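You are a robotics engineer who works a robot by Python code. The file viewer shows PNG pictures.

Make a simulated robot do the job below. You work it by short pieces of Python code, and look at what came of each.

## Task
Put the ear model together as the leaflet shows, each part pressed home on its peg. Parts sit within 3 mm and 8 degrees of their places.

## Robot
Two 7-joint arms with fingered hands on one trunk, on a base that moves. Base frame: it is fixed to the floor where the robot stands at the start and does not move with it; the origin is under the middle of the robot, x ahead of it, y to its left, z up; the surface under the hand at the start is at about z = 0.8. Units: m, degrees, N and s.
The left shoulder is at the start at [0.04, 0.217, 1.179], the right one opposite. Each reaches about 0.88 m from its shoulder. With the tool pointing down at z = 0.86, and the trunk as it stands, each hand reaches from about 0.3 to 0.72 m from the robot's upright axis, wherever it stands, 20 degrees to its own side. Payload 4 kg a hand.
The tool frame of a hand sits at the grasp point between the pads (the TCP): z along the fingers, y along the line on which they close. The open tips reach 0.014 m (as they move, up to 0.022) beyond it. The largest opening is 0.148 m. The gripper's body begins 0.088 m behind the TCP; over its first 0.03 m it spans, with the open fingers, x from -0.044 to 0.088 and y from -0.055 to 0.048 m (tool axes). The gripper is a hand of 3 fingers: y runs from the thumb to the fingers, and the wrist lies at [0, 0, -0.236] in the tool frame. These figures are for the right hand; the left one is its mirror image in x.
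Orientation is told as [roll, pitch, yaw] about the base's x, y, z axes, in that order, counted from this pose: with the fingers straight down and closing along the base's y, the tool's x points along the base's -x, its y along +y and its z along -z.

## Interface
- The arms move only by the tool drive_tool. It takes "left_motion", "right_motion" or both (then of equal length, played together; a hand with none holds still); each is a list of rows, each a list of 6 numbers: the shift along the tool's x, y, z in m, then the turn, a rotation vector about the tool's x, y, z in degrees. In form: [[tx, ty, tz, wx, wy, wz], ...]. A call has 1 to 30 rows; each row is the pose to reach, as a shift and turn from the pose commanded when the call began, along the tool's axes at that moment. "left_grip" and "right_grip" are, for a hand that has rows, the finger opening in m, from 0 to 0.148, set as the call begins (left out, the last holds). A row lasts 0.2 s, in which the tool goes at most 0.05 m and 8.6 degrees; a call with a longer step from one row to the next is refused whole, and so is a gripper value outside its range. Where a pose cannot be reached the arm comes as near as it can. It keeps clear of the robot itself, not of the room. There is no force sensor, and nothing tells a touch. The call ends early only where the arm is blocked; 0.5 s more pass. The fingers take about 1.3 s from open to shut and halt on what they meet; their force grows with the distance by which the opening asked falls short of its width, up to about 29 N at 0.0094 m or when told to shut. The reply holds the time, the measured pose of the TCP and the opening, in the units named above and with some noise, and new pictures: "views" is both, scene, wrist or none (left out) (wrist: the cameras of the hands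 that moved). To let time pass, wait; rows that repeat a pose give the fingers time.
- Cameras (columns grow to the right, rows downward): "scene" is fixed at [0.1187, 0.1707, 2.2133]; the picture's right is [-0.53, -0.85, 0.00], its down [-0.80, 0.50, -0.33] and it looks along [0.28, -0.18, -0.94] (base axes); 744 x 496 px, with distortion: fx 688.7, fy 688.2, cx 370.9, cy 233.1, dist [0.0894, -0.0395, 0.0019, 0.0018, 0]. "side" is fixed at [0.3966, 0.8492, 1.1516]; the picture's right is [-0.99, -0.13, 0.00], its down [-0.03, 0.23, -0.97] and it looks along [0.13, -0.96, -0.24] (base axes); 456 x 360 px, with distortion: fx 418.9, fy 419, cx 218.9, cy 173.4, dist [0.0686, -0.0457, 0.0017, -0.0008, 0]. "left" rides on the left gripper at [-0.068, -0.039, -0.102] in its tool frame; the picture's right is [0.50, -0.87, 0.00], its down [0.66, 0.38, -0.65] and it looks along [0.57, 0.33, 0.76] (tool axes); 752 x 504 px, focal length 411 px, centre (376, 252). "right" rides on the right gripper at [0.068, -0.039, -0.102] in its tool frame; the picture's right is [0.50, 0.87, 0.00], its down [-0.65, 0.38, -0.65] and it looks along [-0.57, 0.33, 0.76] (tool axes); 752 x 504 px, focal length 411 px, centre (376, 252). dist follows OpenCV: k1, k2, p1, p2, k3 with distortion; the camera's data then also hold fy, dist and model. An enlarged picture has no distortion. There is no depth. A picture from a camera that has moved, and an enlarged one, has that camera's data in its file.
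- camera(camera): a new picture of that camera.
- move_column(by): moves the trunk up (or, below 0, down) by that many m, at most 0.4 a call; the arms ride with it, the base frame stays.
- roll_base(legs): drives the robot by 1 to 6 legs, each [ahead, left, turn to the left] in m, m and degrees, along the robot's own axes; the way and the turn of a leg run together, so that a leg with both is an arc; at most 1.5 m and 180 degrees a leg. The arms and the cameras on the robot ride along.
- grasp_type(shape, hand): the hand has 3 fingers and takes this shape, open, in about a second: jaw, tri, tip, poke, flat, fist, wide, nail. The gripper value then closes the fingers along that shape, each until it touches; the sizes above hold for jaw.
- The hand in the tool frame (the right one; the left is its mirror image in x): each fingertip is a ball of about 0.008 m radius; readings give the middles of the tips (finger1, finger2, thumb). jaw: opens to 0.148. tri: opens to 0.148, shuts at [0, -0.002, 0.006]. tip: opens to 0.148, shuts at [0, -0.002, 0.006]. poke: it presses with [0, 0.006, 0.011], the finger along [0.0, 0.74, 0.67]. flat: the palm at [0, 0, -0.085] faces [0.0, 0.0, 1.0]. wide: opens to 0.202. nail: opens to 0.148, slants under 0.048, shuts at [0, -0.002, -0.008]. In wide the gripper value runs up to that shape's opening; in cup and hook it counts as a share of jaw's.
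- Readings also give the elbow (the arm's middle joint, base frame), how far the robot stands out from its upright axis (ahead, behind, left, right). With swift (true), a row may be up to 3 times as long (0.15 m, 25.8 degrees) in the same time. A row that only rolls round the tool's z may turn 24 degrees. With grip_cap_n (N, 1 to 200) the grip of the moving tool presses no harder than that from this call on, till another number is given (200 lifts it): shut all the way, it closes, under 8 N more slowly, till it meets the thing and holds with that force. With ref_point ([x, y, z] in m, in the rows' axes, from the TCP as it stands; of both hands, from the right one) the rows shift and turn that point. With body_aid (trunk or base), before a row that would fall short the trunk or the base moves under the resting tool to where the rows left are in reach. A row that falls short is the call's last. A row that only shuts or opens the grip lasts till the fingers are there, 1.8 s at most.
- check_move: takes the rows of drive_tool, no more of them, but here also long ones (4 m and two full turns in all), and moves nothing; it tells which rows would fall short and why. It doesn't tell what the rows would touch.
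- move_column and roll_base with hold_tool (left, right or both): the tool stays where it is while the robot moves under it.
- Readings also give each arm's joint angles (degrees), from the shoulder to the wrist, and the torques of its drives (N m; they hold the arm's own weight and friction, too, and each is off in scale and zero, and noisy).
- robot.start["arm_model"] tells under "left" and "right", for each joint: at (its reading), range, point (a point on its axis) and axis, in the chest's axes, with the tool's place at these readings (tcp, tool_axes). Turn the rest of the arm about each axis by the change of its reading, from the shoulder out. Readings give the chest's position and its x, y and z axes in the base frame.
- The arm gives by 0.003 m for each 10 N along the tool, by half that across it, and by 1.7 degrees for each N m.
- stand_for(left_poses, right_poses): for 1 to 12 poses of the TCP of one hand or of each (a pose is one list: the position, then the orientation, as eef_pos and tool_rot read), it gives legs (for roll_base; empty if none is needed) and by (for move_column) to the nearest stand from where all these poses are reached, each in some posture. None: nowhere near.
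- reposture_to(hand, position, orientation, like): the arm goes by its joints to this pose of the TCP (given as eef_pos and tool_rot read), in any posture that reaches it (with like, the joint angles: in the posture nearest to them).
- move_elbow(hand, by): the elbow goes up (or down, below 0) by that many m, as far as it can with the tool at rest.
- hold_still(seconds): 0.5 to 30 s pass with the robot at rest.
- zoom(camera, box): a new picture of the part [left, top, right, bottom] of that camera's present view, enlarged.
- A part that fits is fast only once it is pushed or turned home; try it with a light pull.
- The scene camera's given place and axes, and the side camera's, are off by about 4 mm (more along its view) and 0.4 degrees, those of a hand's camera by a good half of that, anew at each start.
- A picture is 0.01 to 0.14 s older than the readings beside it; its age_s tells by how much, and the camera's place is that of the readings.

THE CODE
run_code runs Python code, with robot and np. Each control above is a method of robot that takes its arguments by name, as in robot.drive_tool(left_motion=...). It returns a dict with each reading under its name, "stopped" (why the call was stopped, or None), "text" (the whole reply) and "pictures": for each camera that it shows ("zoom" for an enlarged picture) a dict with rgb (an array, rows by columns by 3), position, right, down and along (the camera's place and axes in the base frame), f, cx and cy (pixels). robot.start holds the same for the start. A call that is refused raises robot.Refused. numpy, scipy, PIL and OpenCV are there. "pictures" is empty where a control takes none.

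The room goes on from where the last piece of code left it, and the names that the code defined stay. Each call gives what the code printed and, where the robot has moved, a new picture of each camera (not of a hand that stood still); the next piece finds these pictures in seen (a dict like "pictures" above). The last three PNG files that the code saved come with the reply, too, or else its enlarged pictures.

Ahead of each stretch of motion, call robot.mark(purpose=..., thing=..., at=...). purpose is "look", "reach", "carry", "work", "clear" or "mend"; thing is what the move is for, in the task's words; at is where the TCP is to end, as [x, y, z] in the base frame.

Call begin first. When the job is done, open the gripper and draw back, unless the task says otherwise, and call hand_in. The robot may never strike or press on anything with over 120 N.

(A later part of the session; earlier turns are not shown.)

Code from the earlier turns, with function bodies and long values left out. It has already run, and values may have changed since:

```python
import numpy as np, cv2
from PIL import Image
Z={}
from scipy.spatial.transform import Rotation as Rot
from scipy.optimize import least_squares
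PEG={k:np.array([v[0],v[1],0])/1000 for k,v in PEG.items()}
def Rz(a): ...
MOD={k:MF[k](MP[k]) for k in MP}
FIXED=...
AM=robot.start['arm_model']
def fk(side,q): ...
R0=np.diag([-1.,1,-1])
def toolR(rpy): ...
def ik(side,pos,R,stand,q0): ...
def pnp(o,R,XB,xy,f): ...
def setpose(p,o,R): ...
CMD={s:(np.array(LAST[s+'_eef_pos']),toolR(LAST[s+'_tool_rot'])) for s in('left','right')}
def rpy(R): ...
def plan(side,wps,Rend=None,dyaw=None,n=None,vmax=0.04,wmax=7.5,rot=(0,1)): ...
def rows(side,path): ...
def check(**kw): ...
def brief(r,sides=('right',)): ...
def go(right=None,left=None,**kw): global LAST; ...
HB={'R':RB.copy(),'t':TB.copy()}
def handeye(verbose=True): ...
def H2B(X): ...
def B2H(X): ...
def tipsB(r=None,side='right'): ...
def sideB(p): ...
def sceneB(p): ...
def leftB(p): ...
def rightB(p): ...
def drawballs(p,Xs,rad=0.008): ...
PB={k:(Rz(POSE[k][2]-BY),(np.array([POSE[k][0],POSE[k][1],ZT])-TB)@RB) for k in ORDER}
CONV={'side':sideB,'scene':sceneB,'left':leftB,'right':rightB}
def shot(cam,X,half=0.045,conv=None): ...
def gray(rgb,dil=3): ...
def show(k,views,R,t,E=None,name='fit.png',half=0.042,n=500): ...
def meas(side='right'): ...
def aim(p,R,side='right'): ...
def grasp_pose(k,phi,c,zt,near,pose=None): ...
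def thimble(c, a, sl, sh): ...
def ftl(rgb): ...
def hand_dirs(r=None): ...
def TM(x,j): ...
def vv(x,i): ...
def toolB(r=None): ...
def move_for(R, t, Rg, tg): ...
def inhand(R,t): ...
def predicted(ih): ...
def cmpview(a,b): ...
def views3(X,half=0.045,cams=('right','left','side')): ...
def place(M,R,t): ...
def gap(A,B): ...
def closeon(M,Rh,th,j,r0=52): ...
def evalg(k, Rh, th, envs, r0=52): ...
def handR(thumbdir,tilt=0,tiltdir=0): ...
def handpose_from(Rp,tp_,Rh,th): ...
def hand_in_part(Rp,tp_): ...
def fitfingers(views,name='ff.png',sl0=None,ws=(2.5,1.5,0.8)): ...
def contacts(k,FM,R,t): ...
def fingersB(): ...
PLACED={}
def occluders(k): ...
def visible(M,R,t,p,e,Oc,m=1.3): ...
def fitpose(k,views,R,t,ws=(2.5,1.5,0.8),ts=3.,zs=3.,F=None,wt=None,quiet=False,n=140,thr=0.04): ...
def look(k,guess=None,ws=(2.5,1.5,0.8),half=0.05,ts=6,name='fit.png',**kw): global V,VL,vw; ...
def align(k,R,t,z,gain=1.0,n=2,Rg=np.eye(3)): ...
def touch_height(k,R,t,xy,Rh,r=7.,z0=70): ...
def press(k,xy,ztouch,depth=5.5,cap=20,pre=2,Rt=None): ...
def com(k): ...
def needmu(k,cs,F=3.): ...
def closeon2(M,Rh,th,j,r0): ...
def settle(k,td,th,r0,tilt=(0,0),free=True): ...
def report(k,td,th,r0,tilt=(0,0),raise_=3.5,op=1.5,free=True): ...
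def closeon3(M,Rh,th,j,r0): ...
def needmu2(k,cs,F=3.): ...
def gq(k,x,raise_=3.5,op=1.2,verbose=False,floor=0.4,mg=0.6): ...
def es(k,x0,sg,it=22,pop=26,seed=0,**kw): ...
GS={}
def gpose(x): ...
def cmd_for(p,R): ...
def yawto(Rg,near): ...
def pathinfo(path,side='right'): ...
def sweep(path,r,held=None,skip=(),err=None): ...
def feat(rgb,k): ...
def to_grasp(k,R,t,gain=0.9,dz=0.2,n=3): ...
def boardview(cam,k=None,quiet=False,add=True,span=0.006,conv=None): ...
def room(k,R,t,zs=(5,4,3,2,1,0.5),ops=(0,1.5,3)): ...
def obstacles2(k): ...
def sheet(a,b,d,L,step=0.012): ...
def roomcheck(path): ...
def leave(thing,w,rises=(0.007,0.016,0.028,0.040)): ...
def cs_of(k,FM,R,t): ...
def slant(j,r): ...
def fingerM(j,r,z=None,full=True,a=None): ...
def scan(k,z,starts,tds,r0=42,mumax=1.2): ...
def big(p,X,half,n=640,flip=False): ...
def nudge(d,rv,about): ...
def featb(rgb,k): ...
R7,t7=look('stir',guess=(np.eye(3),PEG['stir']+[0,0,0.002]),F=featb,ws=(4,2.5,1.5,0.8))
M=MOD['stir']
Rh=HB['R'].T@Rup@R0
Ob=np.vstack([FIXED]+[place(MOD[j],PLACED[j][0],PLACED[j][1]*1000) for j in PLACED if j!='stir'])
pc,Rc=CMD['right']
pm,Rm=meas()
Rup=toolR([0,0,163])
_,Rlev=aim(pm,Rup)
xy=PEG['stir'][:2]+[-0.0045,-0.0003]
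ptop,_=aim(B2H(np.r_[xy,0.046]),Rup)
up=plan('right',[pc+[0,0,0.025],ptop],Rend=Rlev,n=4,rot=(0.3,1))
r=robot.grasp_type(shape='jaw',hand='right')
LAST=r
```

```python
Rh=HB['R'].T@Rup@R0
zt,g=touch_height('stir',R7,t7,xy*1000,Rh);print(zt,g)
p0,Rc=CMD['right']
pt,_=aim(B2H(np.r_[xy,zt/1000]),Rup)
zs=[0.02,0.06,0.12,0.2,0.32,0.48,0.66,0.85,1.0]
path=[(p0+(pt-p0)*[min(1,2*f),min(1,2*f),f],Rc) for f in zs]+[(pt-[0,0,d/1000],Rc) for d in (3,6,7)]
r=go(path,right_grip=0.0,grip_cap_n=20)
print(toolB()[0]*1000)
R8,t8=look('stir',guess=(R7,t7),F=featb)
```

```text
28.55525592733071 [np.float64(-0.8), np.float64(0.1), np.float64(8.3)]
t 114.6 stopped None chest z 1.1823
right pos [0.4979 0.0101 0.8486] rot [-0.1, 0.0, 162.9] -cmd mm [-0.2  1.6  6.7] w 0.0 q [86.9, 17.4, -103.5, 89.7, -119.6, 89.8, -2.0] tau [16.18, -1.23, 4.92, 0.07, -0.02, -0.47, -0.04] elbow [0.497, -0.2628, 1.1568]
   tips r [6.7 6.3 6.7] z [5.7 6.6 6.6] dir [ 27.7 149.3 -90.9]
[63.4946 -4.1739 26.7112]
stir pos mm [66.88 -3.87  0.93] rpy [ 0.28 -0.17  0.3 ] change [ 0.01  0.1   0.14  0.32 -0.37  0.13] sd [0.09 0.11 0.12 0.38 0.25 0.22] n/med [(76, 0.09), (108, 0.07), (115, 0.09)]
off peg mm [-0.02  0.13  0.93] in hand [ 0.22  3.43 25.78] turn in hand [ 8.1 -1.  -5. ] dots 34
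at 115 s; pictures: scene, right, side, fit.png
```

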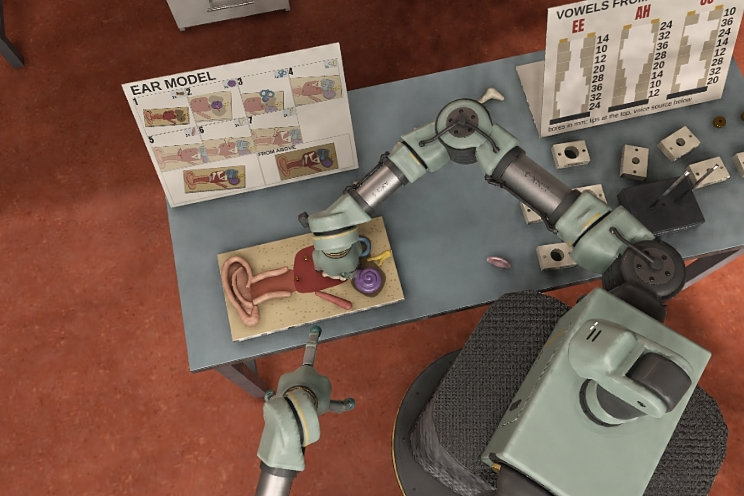

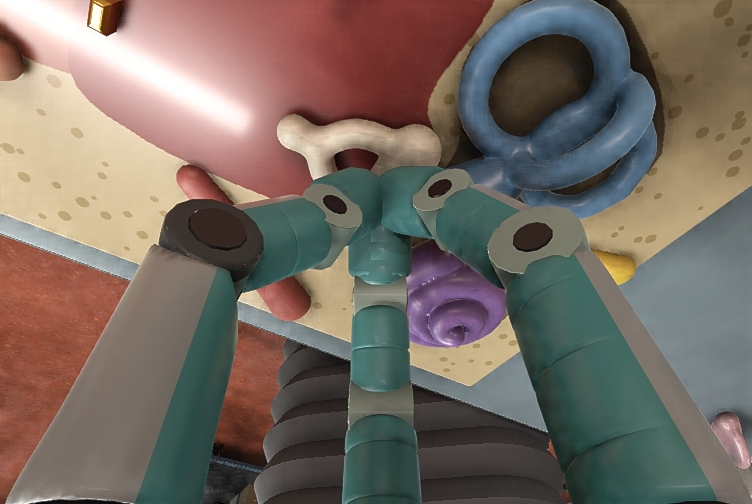

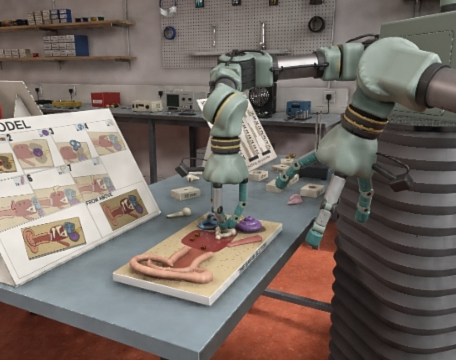

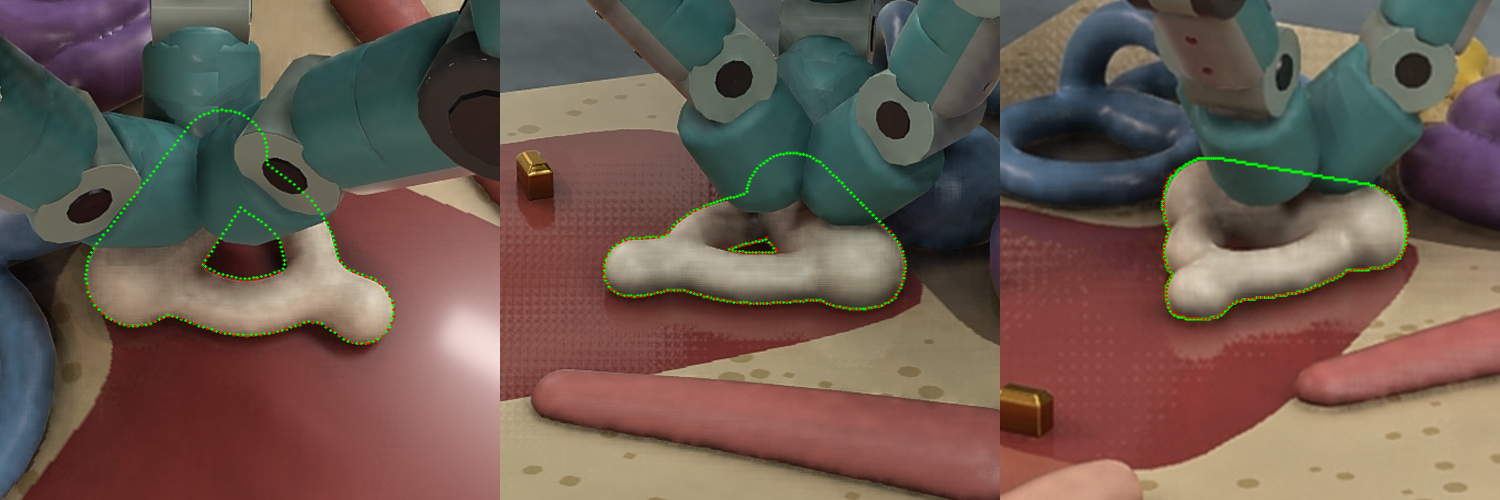

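```python
pc,Rc=CMD['right']
r=go([(pc-[0,0,0.0025],Rc)])
print(toolB()[0]*1000)
R8,t8=look('stir',guess=(R7,t7),F=featb)
```

```text
t 115.0 stopped None chest z 1.1823
right pos [0.4979 0.0101 0.8485] rot [-0.2, 0.1, 162.8] -cmd mm [-0.2  1.6  9.1] w 0.0 q [86.9, 17.3, -103.5, 89.7, -119.7, 89.8, -2.0] tau [14.7, -0.96, 3.96, 0.85, 0.02, -0.74, 0.08] elbow [0.4998, -0.2637, 1.1596]
   tips r [6.7 6.3 6.7] z [5.7 6.6 6.6] dir [ 27.7 149.3 -90.9]
[63.4946 -4.1739 26.6112]
stir pos mm [66.84 -3.89  0.94] rpy [ 0.32 -0.18  0.32] change [-0.02  0.08  0.15  0.36 -0.38  0.16] sd [0.09 0.11 0.12 0.39 0.25 0.22] n/med [(75, 0.08), (107, 0.06), (116, 0.08)]
off peg mm [-0.06  0.11  0.94] in hand [ 0.17  3.44 25.66] turn in hand [ 8.  -1.  -5.1] dots 31
at 115 s; pictures: scene, side, fit.png
```

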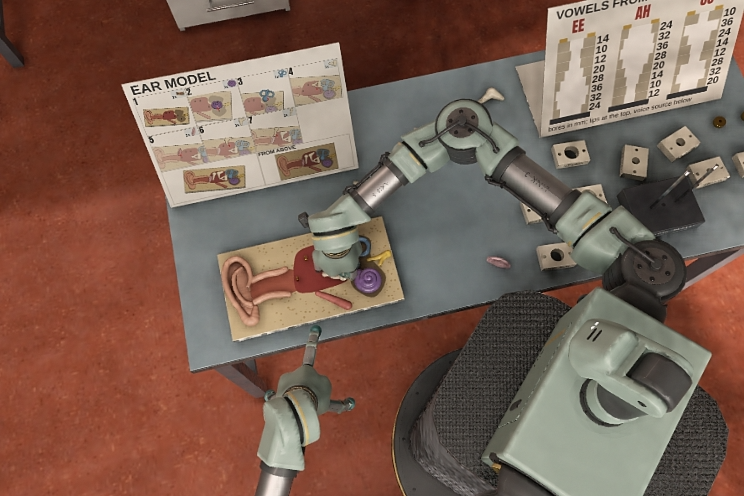

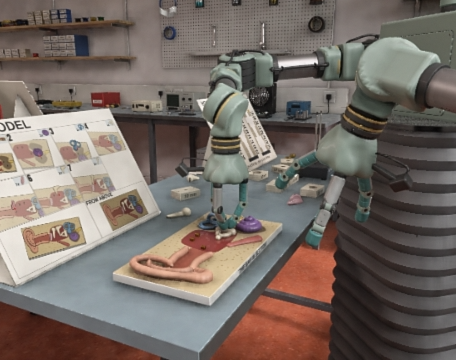

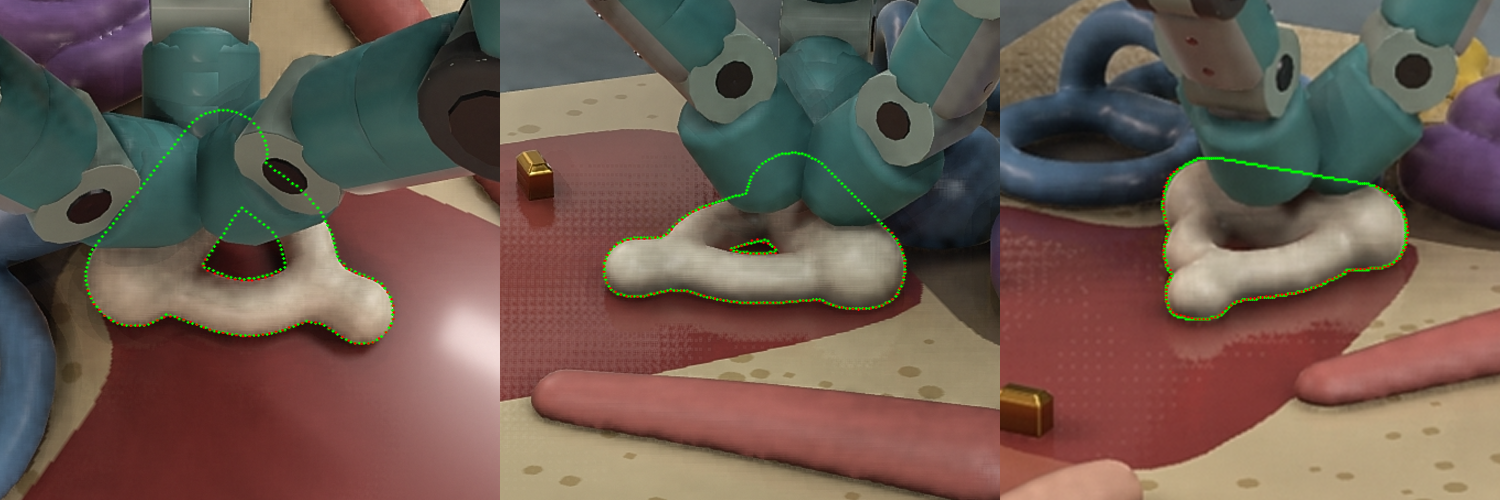

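```python
PLACED['stir']=(np.eye(3),PEG['stir']+[0,0,0.0008])
for k in ('drum','anv','ham'):
    M=MOD[k];print(k,M.shape,(M[:,:3]-M[:,3:]).min(0).round(1),(M[:,:3]+M[:,3:]).max(0).round(1),PB[k][1]*1000,Rot.from_matrix(PB[k][0]).as_euler('xyz',degrees=True).round(1))
print({k:np.round(v,1) for k,v in GS.items() if k[0] in('drum',)})
z1=robot.zoom(camera='scene',box=[140,120,370,215])['pictures']['zoom'];Image.fromarray(z1['rgb']).save('a.png')
z2=robot.zoom(camera='scene',box=[440,225,564,308])['pictures']['zoom'];Image.fromarray(z2['rgb']).save('b.png')
z3=robot.zoom(camera='side',box=[0,170,170,300])['pictures']['zoom'];Image.fromarray(z3['rgb']).save('c.png')
```

```text
drum (256, 4) [-10.5 -25.6  -5.1] [10.5 25.6 27.7] [395.8604 -62.3496 -19.25  ] [ 0.   0.  68.6]
anv (69, 4) [-12.  -49.6  -6. ] [29.9 17.2 19.1] [502.5142 334.7825 -19.25  ] [  0.    0.  -66.6]
ham (41, 4) [-13.6 -53.5  -5.9] [12.1 12.1 18.4] [183.2162 163.0943 -19.25  ] [   0.     0.  -115.9]
{('drum', 0): array([167.1,   4.5,  -1.7,  15. ,   0.4,  -4.6,  16.9]), ('drum', 1): array([167.2,   4.1,   2.1,  26.4,  -9.4, -15.2,  12.9]), ('drum', 2): array([ 51.3,   1.9,   1.7,  26.9, -11.2, -17.2,  12. ]), ('drum', 3): array([346.8,  -4.7,   2.3,  21.5,   1.6,   6.3,  13.2]), ('drum', 4): array([77.2,  1.6, 10.9, 16. ,  2.9, -2.3, 14.7]), ('drum', 5): array([261.9,  -0.8, -11.6,  16. ,  -1.8,   2.2,  14.5]), ('drum', 6): array([252.7,  -1.9, -11.1,  17.3,  -9.8,   5. ,  14.3]), ('drum', 7): array([168.8,   4. ,  -0.5,  26.8,  -1.6, -18. ,  12.2])}
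at 115 s; pictures: a.png, b.png, c.png
```

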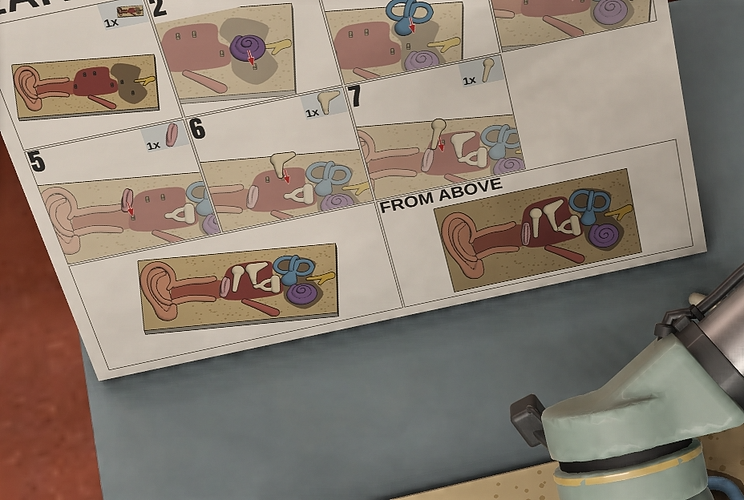

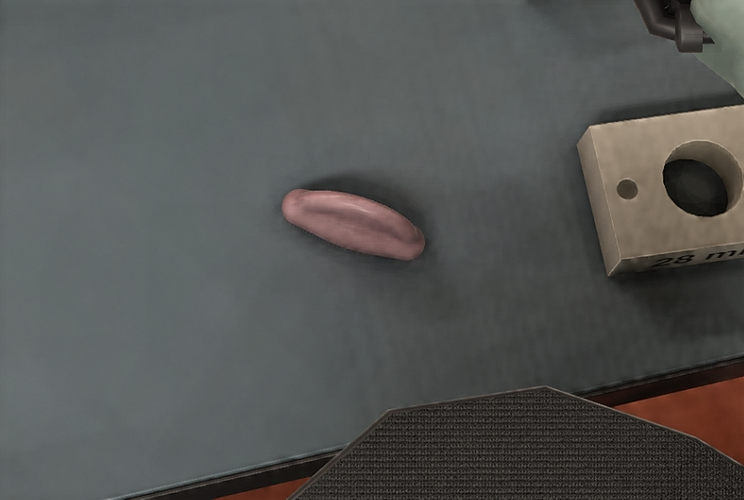

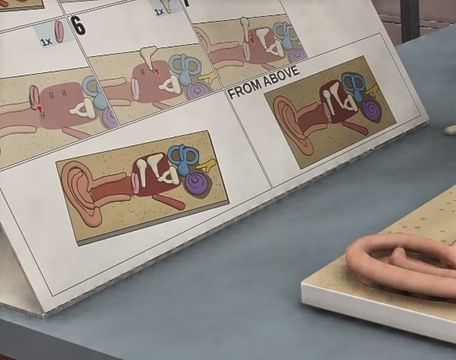

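```python
def draw(sets,ax=(0,1),c=(0,0),S=6,n=500):
    im=np.full((n,n,3),255,np.uint8);oth=[i for i in range(3) if i not in ax][0]
    A=np.vstack([np.c_[M,np.tile(col,(len(M),1))] for M,col in sets]);sg=1 if oth==2 else -1
    A=A[np.argsort(sg*A[:,oth]+A[:,3])]
    for a in A:
        q=(int(n/2+(a[ax[0]]-c[0])*S),int(n/2-(a[ax[1]]-c[1])*S))
        cv2.circle(im,q,int(a[3]*S),tuple(int(v) for v in a[4:]),-1,cv2.LINE_AA);cv2.circle(im,q,int(a[3]*S),tuple(int(v*.8) for v in a[4:]),1,cv2.LINE_AA)
    return im
Md=MOD['drum']
ims=[draw([(Md,(230,150,160))],ax,c) for ax,c in(((0,1),(0,0)),((1,2),(0,12)),((0,2),(0,12)))]
Image.fromarray(np.hstack(ims)).save('a.png')
print(np.unique(Md[:,3].round(1),return_counts=True))
```

```text
(array([1.7, 3.6, 6.4, 6.7, 7. , 7.3, 7.5, 7.8, 8. , 8.2, 8.3, 8.5, 8.6, 8.7, 8.8, 8.9]), array([175,  50,   2,   2,   2,   2,   2,   2,   2,   2,   2,   2,   2,   2,   4,   3]))
at 115 s; pictures: a.png
```

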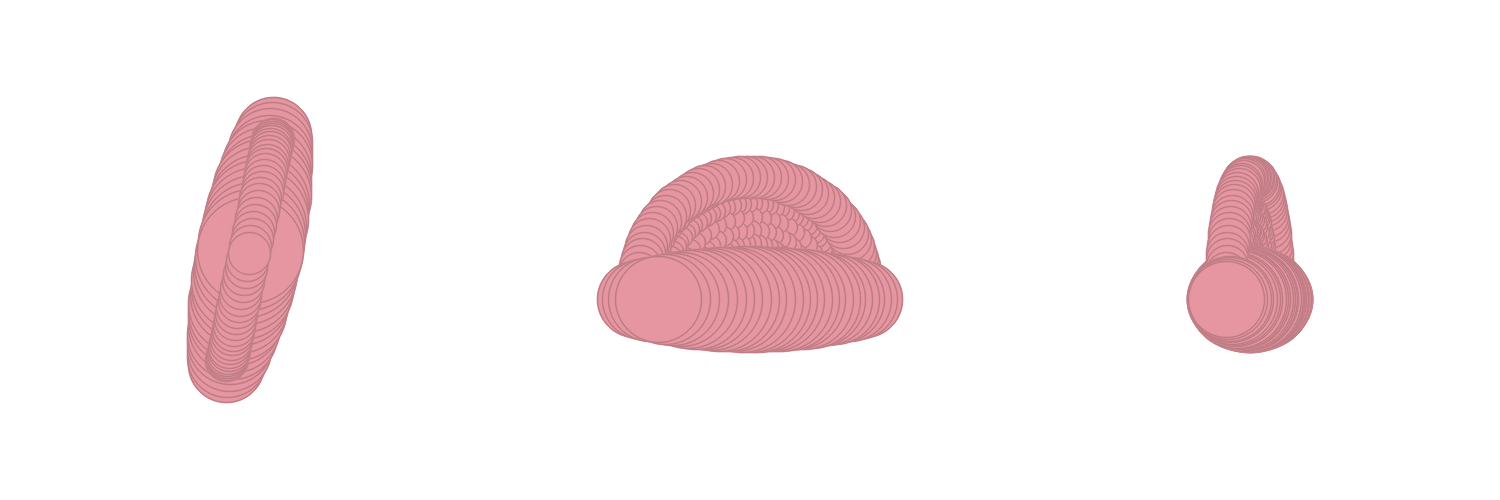

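```python
print(list(Z.keys()))
print(CONV)
Xd=PB['drum'][1]+[0,0,0.012]
ims=[]
for cam in ('right','left','side','scene'):
    try:
        p=shot(cam,Xd,0.035);im=np.asarray(p['rgb']);im=im[::-1,::-1] if p['down'][2]>0 else im
        ims.append(cv2.resize(im,None,fx=400/im.shape[0],fy=400/im.shape[0],interpolation=cv2.INTER_CUBIC))
    except Exception as e: print(cam,e)
Image.fromarray(np.hstack(ims)).save('a.png')
z1=robot.zoom(camera='scene',box=[150,120,274,203])['pictures']['zoom'];z2=robot.zoom(camera='scene',box=[250,125,374,208])['pictures']['zoom']
Image.fromarray(np.hstack([cv2.resize(z['rgb'],None,fx=1.3,fy=1.3,interpolation=cv2.INTER_CUBIC) for z in (z1,z2)])).save('b.png')
```

```text
['l1', 'l2', 'l3', 'b', 'p1', 'p2', 'rb', 'rb2', 'sb', 'rcoch', 'rcan', 'sparts', 'rham', 'rstir', 'sp2']
{'side': <function sideB at 0x7f7462d8e700>, 'scene': <function sceneB at 0x7f7462d8ea20>, 'left': <function leftB at 0x7f7462d8e480>, 'right': <function rightB at 0x7f7462d8e520>}
at 115 s; pictures: b.png
```

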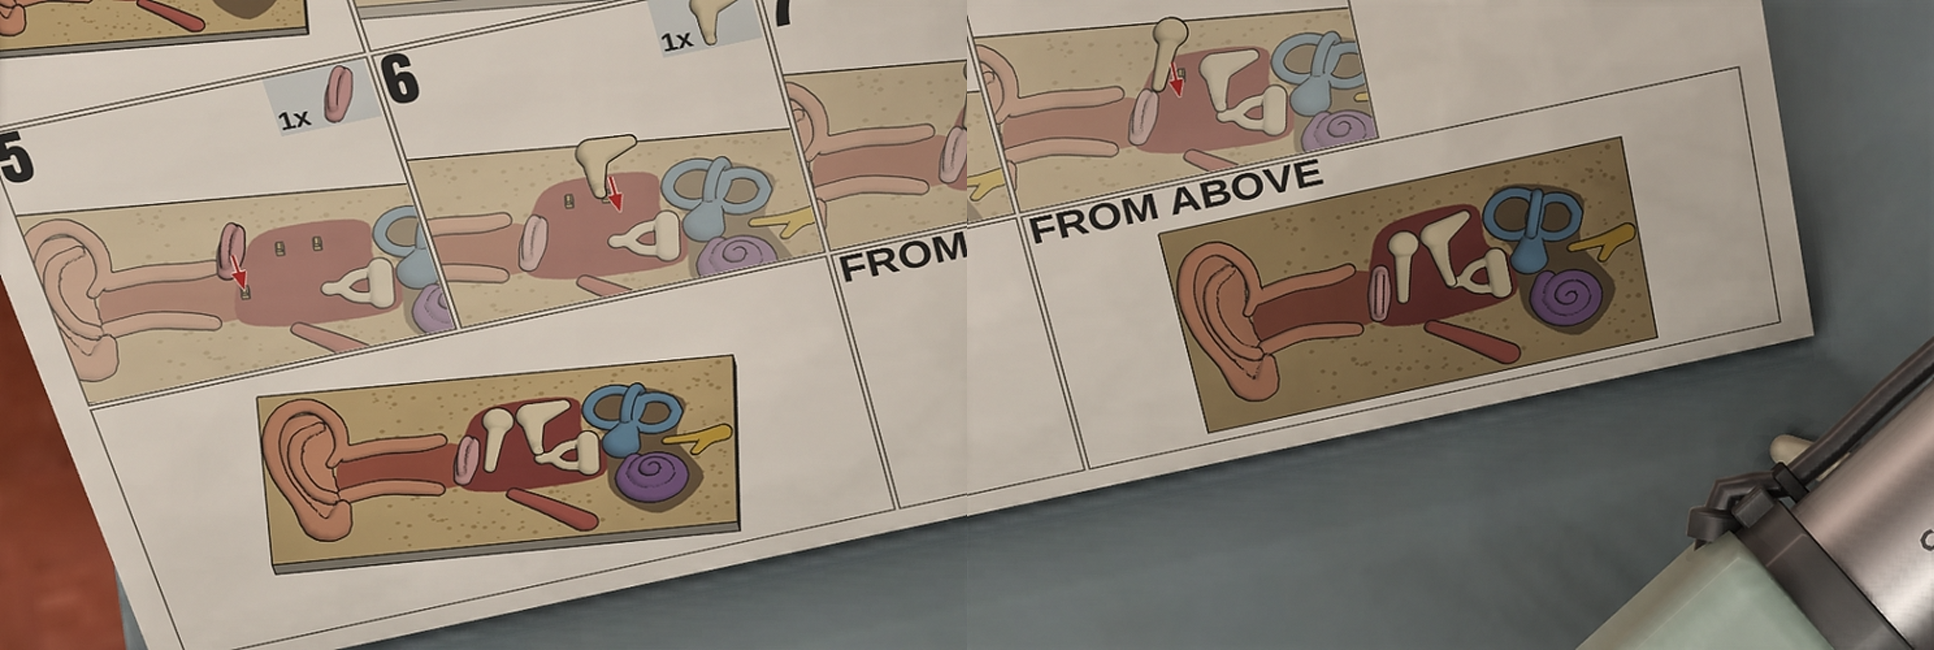

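View a.png

```text
The path a.png is not an absolute path, it should start with `/`. Maybe you meant /a.png?
```

```python
print([i.shape for i in ims])
Image.fromarray(np.hstack(ims)).save('c.png')
```

```text
[(400, 597, 3), (400, 597, 3), (400, 507, 3), (400, 595, 3)]
at 115 s; pictures: none, as the robot has not moved
```

```python
def grid(ims,name,cols=2):
    h=max(i.shape[0] for i in ims);w=max(i.shape[1] for i in ims);rows_=(len(ims)+cols-1)//cols;out=np.zeros((h*rows_,w*cols,3),np.uint8)
    for i,im in enumerate(ims): out[i//cols*h:i//cols*h+im.shape[0],i%cols*w:i%cols*w+im.shape[1]]=im
    Image.fromarray(out).save(name)
grid(ims,'c.png')
```

```text
at 115 s; pictures: c.png
```

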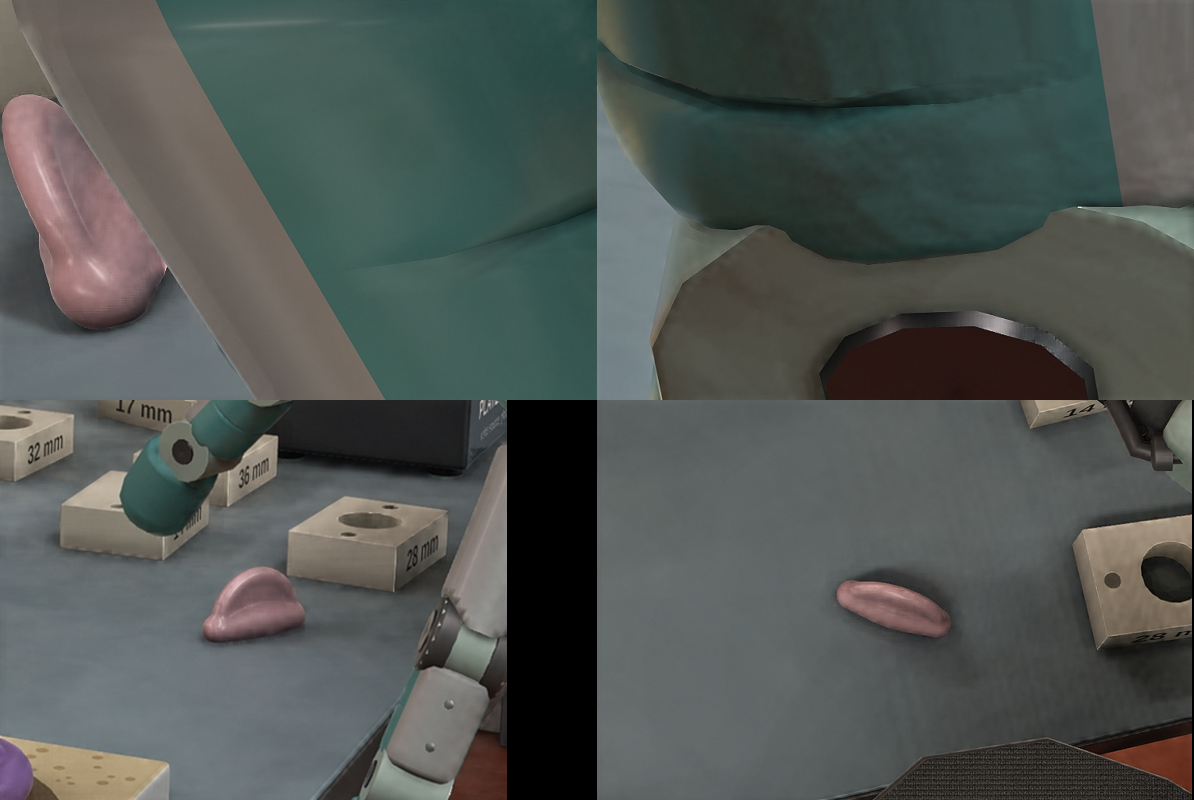

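```python
q0=np.array(LAST['right_joint angles'])
def tgt(k,psi,table,z):
    return B2H((PB[k][1] if table else PEG[k])+[0,0,z]),toolR([0,0,psi])
T_={'drum217':tgt('drum',217,1,.02),'drum37':tgt('drum',37,1,.02),'drumpeg':tgt('drum',148,0,.02),'anv':tgt('anv',120,1,.014),'anvpeg':tgt('anv',185,0,.012),'ham':tgt('ham',168,1,.014),'hampeg':tgt('ham',283,0,.012)}
for dz in (0,0.06,0.09,0.12,0.15):
    print('dz',dz)
    for n_,(p,R) in T_.items():
        q,e,pts=ik('right',p,R,[0.0129,-0.1579,24.2,1.182+dz],np.r_[q0[:6],0 if n_!='drum37' else 60])
        print('  ',n_,q.round(0),'err',round(e,1),'elbow',pts[3].round(3))
print(robot.stand_for(right_poses=[[*map(float,p),*map(float,rpy(R))] for p,R in T_.values()])['text'])
```

```text
dz 0
   drum217 [ 102.   50. -145.  142. -138.   65.  -24.] err 31.5 elbow [ 0.476 -0.478  1.211]
   drum37 [ 102.   50. -145.  142. -138.   65.  156.] err 31.5 elbow [ 0.477 -0.478  1.211]
   drumpeg [  84.    2. -101.   59. -117.   92.   -3.] err 0.0 elbow [ 0.462 -0.17   1.139]
   anv [  79.   67. -101.   62. -107.   83.  -36.] err 0.0 elbow [ 0.423 -0.566  1.146]
   anvpeg [  84.   12. -102.   69. -117.   90.  -39.] err 0.0 elbow [ 0.487 -0.23   1.139]
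   ham [  83.   37. -103.   82. -118.   86.  -33.] err 0.0 elbow [ 0.499 -0.393  1.14 ]
   hampeg [  83.    7. -101.   60. -117.   91. -142.] err 0.0 elbow [ 0.476 -0.201  1.136]
dz 0.06
   drum217 [  89.   48. -145.  142. -158.   70.  -14.] err 2.5 elbow [ 0.481 -0.468  1.216]
   drum37 [  89.   48. -145.  142. -158.   70.  166.] err 2.5 elbow [ 0.481 -0.468  1.216]
   drumpeg [  77.   -1. -102.   52. -118.   87.   -5.] err 0.0 elbow [ 0.449 -0.161  1.159]
   anv [  69.   63.  -97.   54. -103.   75.  -36.] err 0.0 elbow [ 0.431 -0.548  1.172]
   anvpeg [  78.   10. -103.   63. -119.   85.  -40.] err 0.0 elbow [ 0.477 -0.221  1.16 ]
   ham [  76.   35. -103.   76. -119.   80.  -33.] err 0.0 elbow [ 0.494 -0.381  1.163]
   hampeg [  77.    5. -102.   54. -118.   86. -143.] err 0.0 elbow [ 0.464 -0.191  1.156]
dz 0.09
   drum217 [  70.   55. -125.  138. -161.   81.  -30.] err 0.0 elbow [ 0.448 -0.512  1.181]
   drum37 [  70.   55. -125.  138. -161.   81.  151.] err 0.0 elbow [ 0.448 -0.512  1.181]
   drumpeg [  74.   -2. -102.   47. -119.   84.   -6.] err 0.0 elbow [ 0.439 -0.154  1.169]
   anv [  64.   60.  -95.   49. -101.   72.  -38.] err 0.0 elbow [ 0.434 -0.535  1.182]
   anvpeg [  74.    8. -103.   59. -120.   82.  -41.] err 0.0 elbow [ 0.469 -0.215  1.17 ]
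   ham [  73.   33. -103.   72. -119.   77.  -34.] err 0.0 elbow [ 0.49  -0.373  1.173]
   hampeg [  74.    3. -102.   49. -118.   83. -144.] err 0.0 elbow [ 0.454 -0.183  1.166]
dz 0.12
   drum217 [  72.   51. -133.  133. -162.   73.  -23.] err 2.4 elbow [ 0.459 -0.489  1.209]
   drum37 [  72.   51. -133.  133. -162.   73.  157.] err 2.5 elbow [ 0.459 -0.489  1.209]
   drumpeg [  71.   -5. -102.   41. -119.   82.   -9.] err 0.0 elbow [ 0.425 -0.144  1.179]
   anv [  60.   56.  -92.   42. -100.   70.  -41.] err 0.0 elbow [ 0.437 -0.518  1.188]
   anvpeg [  71.    6. -102.   54. -120.   80.  -43.] err 0.0 elbow [ 0.459 -0.207  1.179]
   ham [  69.   31. -102.   67. -119.   74.  -35.] err 0.0 elbow [ 0.485 -0.363  1.184]
   hampeg [  70.    0. -101.   42. -118.   81. -147.] err 0.0 elbow [ 0.441 -0.173  1.176]
dz 0.15
   drum217 [  68.   50. -132.  128. -162.   70.  -23.] err 5.3 elbow [ 0.456 -0.484  1.221]
   drum37 [  68.   49. -132.  128. -162.   70.  157.] err 5.3 elbow [ 0.456 -0.483  1.221]
   drumpeg [  67.   -8. -101.   32. -118.   79.  -13.] err 0.0 elbow [ 0.405 -0.129  1.189]
   anv [ 55.  51. -88.  32. -98.  69. -47.] err 0.0 elbow [ 0.439 -0.492  1.191]
   anvpeg [  68.    4. -102.   47. -120.   77.  -45.] err 0.0 elbow [ 0.445 -0.196  1.189]
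   ham [  66.   29. -101.   62. -119.   71.  -36.] err 0.0 elbow [ 0.478 -0.352  1.193]
   hampeg [  67.   -3. -100.   33. -118.   78. -151.] err 0.0 elbow [ 0.422 -0.157  1.186]
legs: [[0.075, 0.075, 0.0], [0.0, 0.0, 30.0]]
by: 0.1
at 115 s; pictures: scene, side
```

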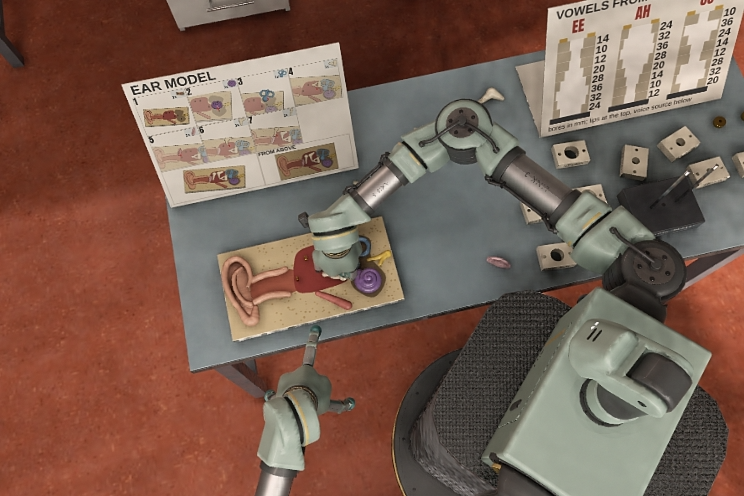

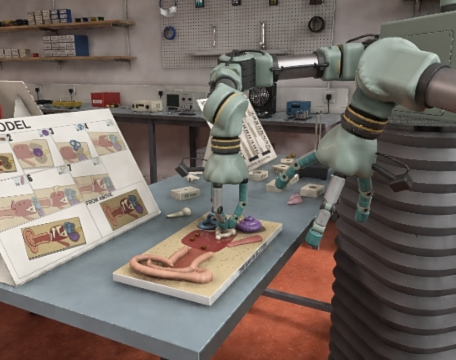

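```python
RG=np.array(AM['right']['range'],float)
def bestmargin(p,R,st,qs):
    out=[]
    for q1 in qs:
        Rb=Rz(st[2]);c=np.array([st[0],st[1],st[3]])+Rb@[0.007,0.002,0];pc=Rb.T@(p-c);Rc=Rb.T@R
        def f(x):
            q=np.r_[x[:2],q1,x[2:]];pp,Rq,_=fk('right',q);return np.r_[(pp-pc)*1000,np.degrees(Rot.from_matrix(Rq@Rc.T).as_rotvec())*5]
        s=least_squares(f,[70,55,130,-150,80,-25.]);q=np.r_[s.x[:2],q1,s.x[2:]]
        if s.cost<0.01: out.append((np.minimum(q-RG[:,0],RG[:,1]-q)[:6].min().round(0),q.round(0).tolist()))
    return out
p,R=T_['drum217']
for dz in (0.09,0.12,0.15):
    for up_ in (0,0.05):
        print('dz',dz,'up',up_)
        for o in bestmargin(p+[0,0,up_],R,[0.0129,-0.1579,24.2,1.182+dz],(-80,-95,-110,-125,-140)): print('    ',o)
print(robot.stand_for(right_poses=[[*map(float,p+[0,0,u]),*map(float,rpy(R))] for u in (0,0.05)])['text'])
path=plan('right',[CMD['right'][0]+[0,0,0.08],p+[0,0,0.1],p],Rend=R,n=12)
check(right=path)
```

```text
dz 0.09 up 0
     (np.float64(-4.0), [35.0, 60.0, -80.0, 138.0, -168.0, 102.0, -57.0])
     (np.float64(-1.0), [47.0, 60.0, -95.0, 138.0, -165.0, 95.0, -48.0])
     (np.float64(1.0), [59.0, 59.0, -110.0, 138.0, -163.0, 88.0, -39.0])
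     (np.float64(3.0), [70.0, 56.0, -125.0, 138.0, -161.0, 81.0, -30.0])
     (np.float64(3.0), [81.0, 50.0, -140.0, 138.0, -161.0, 72.0, -18.0])
dz 0.09 up 0.05
     (np.float64(-1.0), [42.0, 62.0, -80.0, 145.0, -163.0, 108.0, -56.0])
     (np.float64(-1.0), [55.0, 62.0, -95.0, 145.0, -160.0, 101.0, -48.0])
     (np.float64(-1.0), [67.0, 61.0, -110.0, 145.0, -158.0, 93.0, -40.0])
     (np.float64(-1.0), [78.0, 58.0, -125.0, 145.0, -156.0, 85.0, -31.0])
     (np.float64(-1.0), [89.0, 52.0, -140.0, 145.0, -156.0, 76.0, -20.0])
dz 0.12 up 0
     (np.float64(-5.0), [31.0, 59.0, -80.0, 133.0, -169.0, 98.0, -57.0])
     (np.float64(-3.0), [43.0, 59.0, -95.0, 133.0, -167.0, 91.0, -48.0])
     (np.float64(-1.0), [55.0, 57.0, -110.0, 133.0, -165.0, 85.0, -39.0])
     (np.float64(1.0), [66.0, 54.0, -125.0, 133.0, -163.0, 77.0, -29.0])
     (np.float64(1.0), [77.0, 48.0, -140.0, 133.0, -163.0, 69.0, -16.0])
dz 0.12 up 0.05
     (np.float64(-2.0), [38.0, 61.0, -80.0, 141.0, -166.0, 105.0, -56.0])
     (np.float64(1.0), [50.0, 61.0, -95.0, 141.0, -163.0, 97.0, -48.0])
     (np.float64(3.0), [62.0, 60.0, -110.0, 141.0, -161.0, 90.0, -40.0])
     (np.float64(3.0), [74.0, 57.0, -125.0, 141.0, -160.0, 83.0, -30.0])
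     (np.float64(3.0), [84.0, 51.0, -140.0, 141.0, -159.0, 74.0, -19.0])
dz 0.15 up 0
     (np.float64(-6.0), [28.0, 57.0, -80.0, 128.0, -170.0, 94.0, -57.0])
     (np.float64(-4.0), [40.0, 57.0, -95.0, 128.0, -168.0, 87.0, -47.0])
     (np.float64(-2.0), [52.0, 56.0, -110.0, 128.0, -166.0, 81.0, -38.0])
     (np.float64(-1.0), [63.0, 52.0, -125.0, 128.0, -165.0, 74.0, -27.0])
     (np.float64(-1.0), [73.0, 46.0, -140.0, 128.0, -165.0, 66.0, -14.0])
dz 0.15 up 0.05
     (np.float64(-4.0), [34.0, 60.0, -80.0, 137.0, -168.0, 101.0, -57.0])
     (np.float64(-2.0), [46.0, 60.0, -95.0, 137.0, -166.0, 94.0, -48.0])
     (np.float64(1.0), [58.0, 58.0, -110.0, 137.0, -163.0, 87.0, -39.0])
     (np.float64(2.0), [69.0, 55.0, -125.0, 137.0, -162.0, 80.0, -29.0])
     (np.float64(2.0), [80.0, 49.0, -140.0, 137.0, -162.0, 71.0, -17.0])
legs: [[-0.075, 0.0, 0.0]]
by: 0.0
right hand would fall short: row 9, 10, 11, 12 (row 9: joint 4 at its end (1 is at the shoulder); short by 0.041 m and 6.0 degrees; the last pose is in reach with the trunk moved by 0.1 m; with body_aid the robot looks for a place from which the rows are in reach)
right fingertips at the last pose, as now bent (base frame): [[0.343, -0.285, 0.82], [0.335, -0.291, 0.82], [0.334, -0.281, 0.82]]
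at 115 s; pictures: scene, side
```

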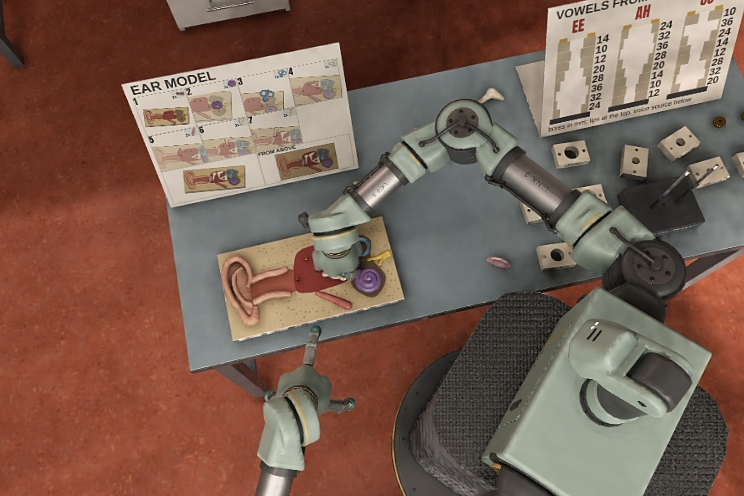

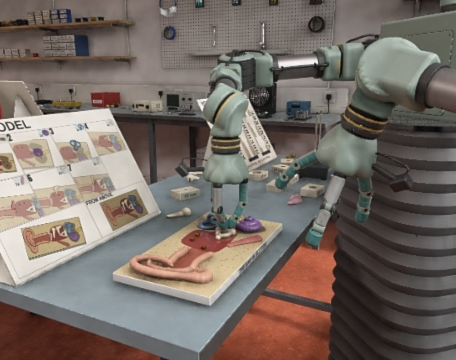

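```python
Rp,tp_=PB['drum']
for lean in (0,6,10,14):
  for side_ in (0,5):
    rv=lean*np.array([-np.sin(np.radians(78)),np.cos(np.radians(78))])+side_*np.array([-np.sin(np.radians(168)),np.cos(np.radians(168))])
    x=np.r_[166.8,4.7,-2.3,21.5,rv,13]
    p,R=handpose_from(Rp,tp_,*gpose(x))
    for dz in (0.06,0.09,0.12):
        o=[max(bestmargin(p+[0,0,u],R,[0.0129,-0.1579,24.2,1.182+dz],(-105,-125))) for u in (0,0.05)]
        print(lean,side_,dz,o)
```

```text
0 0 0.06 [(np.float64(1.0), [75.0, 58.0, -125.0, 143.0, -158.0, 83.0, -32.0]), (np.float64(-5.0), [85.0, 60.0, -125.0, 149.0, -152.0, 87.0, -33.0])]
0 0 0.09 [(np.float64(3.0), [71.0, 57.0, -125.0, 138.0, -161.0, 80.0, -31.0]), (np.float64(-1.0), [79.0, 59.0, -125.0, 145.0, -156.0, 85.0, -32.0])]
0 0 0.12 [(np.float64(1.0), [67.0, 55.0, -125.0, 134.0, -163.0, 77.0, -30.0]), (np.float64(3.0), [74.0, 58.0, -125.0, 141.0, -159.0, 82.0, -31.0])]
0 5 0.06 [(np.float64(0.0), [74.0, 54.0, -125.0, 144.0, -163.0, 92.0, -30.0]), (np.float64(-6.0), [83.0, 55.0, -125.0, 150.0, -157.0, 95.0, -30.0])]
0 5 0.09 [(np.float64(-2.0), [70.0, 53.0, -125.0, 139.0, -166.0, 89.0, -29.0]), (np.float64(-2.0), [78.0, 54.0, -125.0, 146.0, -161.0, 94.0, -30.0])]
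0 5 0.12 [(np.float64(-4.0), [66.0, 51.0, -125.0, 135.0, -168.0, 86.0, -28.0]), (np.float64(-0.0), [73.0, 53.0, -125.0, 142.0, -164.0, 91.0, -30.0])]
6 0 0.06 [(np.float64(5.0), [78.0, 56.0, -125.0, 139.0, -148.0, 82.0, -35.0]), (np.float64(-1.0), [87.0, 57.0, -125.0, 145.0, -141.0, 85.0, -36.0])]
6 0 0.09 [(np.float64(9.0), [73.0, 54.0, -125.0, 135.0, -150.0, 79.0, -34.0]), (np.float64(3.0), [81.0, 57.0, -125.0, 141.0, -145.0, 84.0, -36.0])]
6 0 0.12 [(np.float64(12.0), [69.0, 53.0, -125.0, 130.0, -152.0, 76.0, -34.0]), (np.float64(6.0), [76.0, 55.0, -125.0, 138.0, -149.0, 81.0, -35.0])]
6 5 0.06 [(np.float64(4.0), [77.0, 52.0, -125.0, 140.0, -152.0, 90.0, -32.0]), (np.float64(-2.0), [86.0, 53.0, -125.0, 146.0, -146.0, 92.0, -32.0])]
6 5 0.09 [(np.float64(8.0), [73.0, 51.0, -125.0, 136.0, -155.0, 87.0, -32.0]), (np.float64(2.0), [81.0, 52.0, -125.0, 142.0, -150.0, 91.0, -32.0])]
6 5 0.12 [(np.float64(7.0), [68.0, 49.0, -125.0, 131.0, -157.0, 84.0, -32.0]), (np.float64(5.0), [76.0, 51.0, -125.0, 139.0, -153.0, 89.0, -32.0])]
10 0 0.06 [(np.float64(8.0), [79.0, 54.0, -125.0, 136.0, -141.0, 82.0, -38.0]), (np.float64(2.0), [88.0, 56.0, -125.0, 142.0, -135.0, 85.0, -39.0])]
10 0 0.09 [(np.float64(12.0), [75.0, 53.0, -125.0, 132.0, -143.0, 79.0, -37.0]), (np.float64(5.0), [83.0, 55.0, -125.0, 139.0, -139.0, 83.0, -38.0])]
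10 0 0.12 [(np.float64(16.0), [71.0, 51.0, -125.0, 128.0, -145.0, 76.0, -37.0]), (np.float64(9.0), [78.0, 54.0, -125.0, 135.0, -142.0, 81.0, -38.0])]
10 5 0.06 [(np.float64(7.0), [79.0, 50.0, -125.0, 137.0, -145.0, 88.0, -35.0]), (np.float64(1.0), [87.0, 51.0, -125.0, 143.0, -139.0, 91.0, -35.0])]
10 5 0.09 [(np.float64(11.0), [74.0, 49.0, -125.0, 133.0, -148.0, 86.0, -34.0]), (np.float64(4.0), [82.0, 51.0, -125.0, 140.0, -143.0, 90.0, -35.0])]
10 5 0.12 [(np.float64(14.0), [70.0, 48.0, -125.0, 128.0, -150.0, 83.0, -34.0]), (np.float64(8.0), [77.0, 50.0, -125.0, 136.0, -146.0, 88.0, -35.0])]
14 0 0.06 [(np.float64(11.0), [80.0, 52.0, -125.0, 133.0, -135.0, 81.0, -41.0]), (np.float64(5.0), [89.0, 54.0, -125.0, 139.0, -129.0, 85.0, -42.0])]
14 0 0.09 [(np.float64(15.0), [76.0, 51.0, -125.0, 129.0, -137.0, 79.0, -41.0]), (np.float64(8.0), [83.0, 53.0, -125.0, 136.0, -133.0, 83.0, -41.0])]
14 0 0.12 [(np.float64(19.0), [72.0, 49.0, -125.0, 125.0, -139.0, 76.0, -40.0]), (np.float64(12.0), [79.0, 52.0, -125.0, 132.0, -136.0, 81.0, -41.0])]
14 5 0.06 [(np.float64(10.0), [80.0, 49.0, -125.0, 134.0, -139.0, 88.0, -37.0]), (np.float64(4.0), [88.0, 50.0, -125.0, 140.0, -133.0, 90.0, -37.0])]
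14 5 0.09 [(np.float64(14.0), [75.0, 47.0, -125.0, 130.0, -142.0, 86.0, -37.0]), (np.float64(7.0), [83.0, 49.0, -125.0, 137.0, -137.0, 89.0, -37.0])]
14 5 0.12 [(np.float64(18.0), [71.0, 46.0, -125.0, 126.0, -143.0, 83.0, -37.0]), (np.float64(11.0), [78.0, 48.0, -125.0, 133.0, -140.0, 87.0, -37.0])]
at 115 s; pictures: none, as the robot has not moved
```

```python
pm,Rm=meas()
robot.mark(purpose='clear',thing='stirrup',at=(pm+[0,0,0.105]).tolist())
old=CMD['right']
r=robot.move_column(by=0.11,hold_tool='left');LAST=r
print(r['text'])
CMD['right']=(old[0]+[0,0,0.11],old[1])
brief(r)
```

```text
t: 117.3
left_eef_pos: [0.323, 0.1718, 0.9325]
left_tool_rot: [12.4, 20.2, 174.3]
left_gripper_width: 0.1479
left_shape: jaw
left_fingertips: [[-0.0707, 0.0411, 0.006], [0.0715, 0.0419, 0.0062], [-0.0004, -0.0818, 0.0057]]
left_joint angles: [51.0, 54.3, -68.6, 125.7, -139.9, 82.9, 100.7]
left_joint torques: [11.47, 5.39, 6.22, 3.25, -0.04, -0.26, 0.05]
left_elbow: [0.021, 0.394, 1.1515]
right_eef_pos: [0.4975, 0.0105, 0.9508]
right_tool_rot: [0.0, -0.2, 163.0]
right_gripper_width: 0.0
right_shape: jaw
right_fingertips: [[0.0059, 0.0031, 0.0057], [-0.0054, 0.0032, 0.0066], [-0.0001, -0.0067, 0.0066]]
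right_joint angles: [87.1, 17.3, -104.0, 90.0, -119.2, 89.2, -1.6]
right_joint torques: [21.32, 1.14, 7.57, 0.19, -0.06, -0.01, 0.03]
right_elbow: [0.4997, -0.2607, 1.2606]
trunk travel left (down, up): [-0.46, 0.046]
robot x, y, heading: [0.0128, -0.1578, 24.2]
stands out: [0.614, 0.276, 0.57, 0.365]
chest position: [0.0198, -0.1491, 1.2878]
chest axes: [[0.9118, 0.4105, -0.0045], [-0.4106, 0.9118, -0.0011], [0.0036, 0.0028, 1.0]]
t 117.3 stopped None chest z 1.2878
right pos [0.4975 0.0105 0.9508] rot [0.0, -0.2, 163.0] -cmd mm [-0.6  2.   1.4] w 0.0 q [87.1, 17.3, -104.0, 90.0, -119.2, 89.2, -1.6] tau [21.32, 1.14, 7.57, 0.19, -0.06, -0.01, 0.03] elbow [0.4997, -0.2607, 1.2606]
   tips r [6.7 6.3 6.7] z [5.7 6.6 6.6] dir [ 27.7 149.3 -90.9]
at 117 s; pictures: scene, right, side
```

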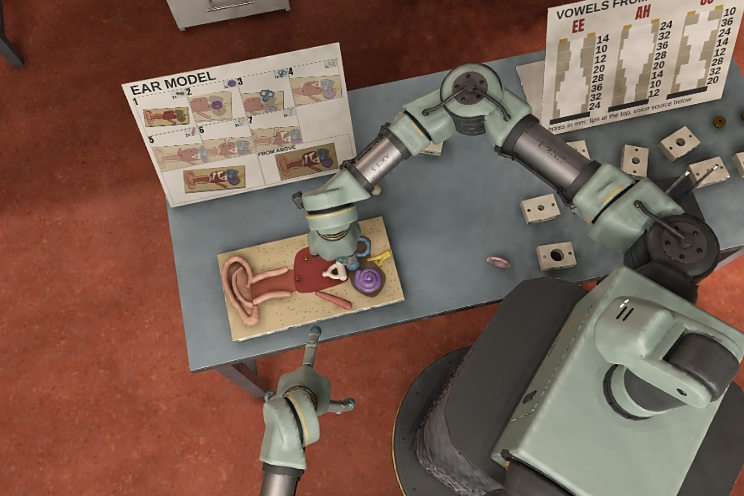

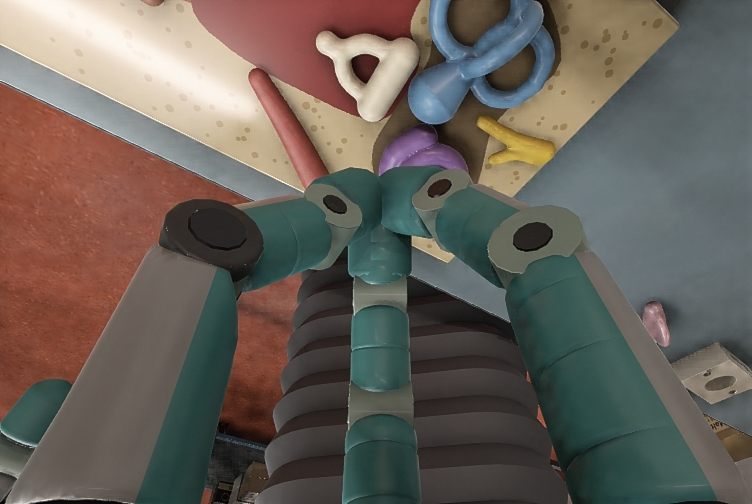

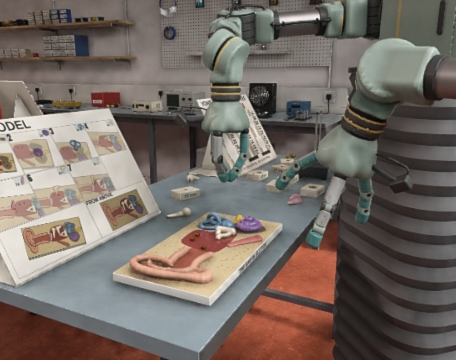

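```python
VL=boardview('left',add=False)
R9,t9=look('stir',guess=PLACED['stir'],F=featb,name='a.png')
PLACED['stir']=(R9,t9)
Xd=PB['drum'][1]+[0,0,0.012]
vd=[shot(c,Xd,0.035) for c in ('right','side','scene')];VD1=vd
Rd,td_,E=fitpose('drum',vd,*PB['drum'],ws=(4,2.5,1.5),ts=0.3,zs=0.5)
show('drum',vd,Rd,td_,E,half=0.035,name='b.png')
```

```text
left dots 97 of 104 res px 0.05 sd [0.04 0.04 0.02] vs model mm [-0.38 -0.4  -1.35] deg [-0.   -0.04  0.  ]
stir pos mm [66.77 -4.06  0.87] rpy [-0.27  0.27  0.15] change [-0.13 -0.06  0.07 -0.27  0.27  0.15] sd [0.05 0.06 0.06 0.2  0.17 0.17] n/med [(160, 0.09), (173, 0.07), (161, 0.07)]
off peg mm [-0.13 -0.06  0.87] in hand [  0.97   3.55 128.04] turn in hand [ 8.7 -1.3 -4.7] dots 34
drum pos mm [395.95 -62.09 -19.28] rpy [ 0.05 -0.31 68.73] change [ 0.09  0.26 -0.03  0.31 -0.06  0.16] sd [0.08 0.05 0.06 0.18 0.19 0.16] n/med [(149, 0.27), (239, 0.08), (160, 0.08)]
at 117 s; pictures: a.png, b.png
```

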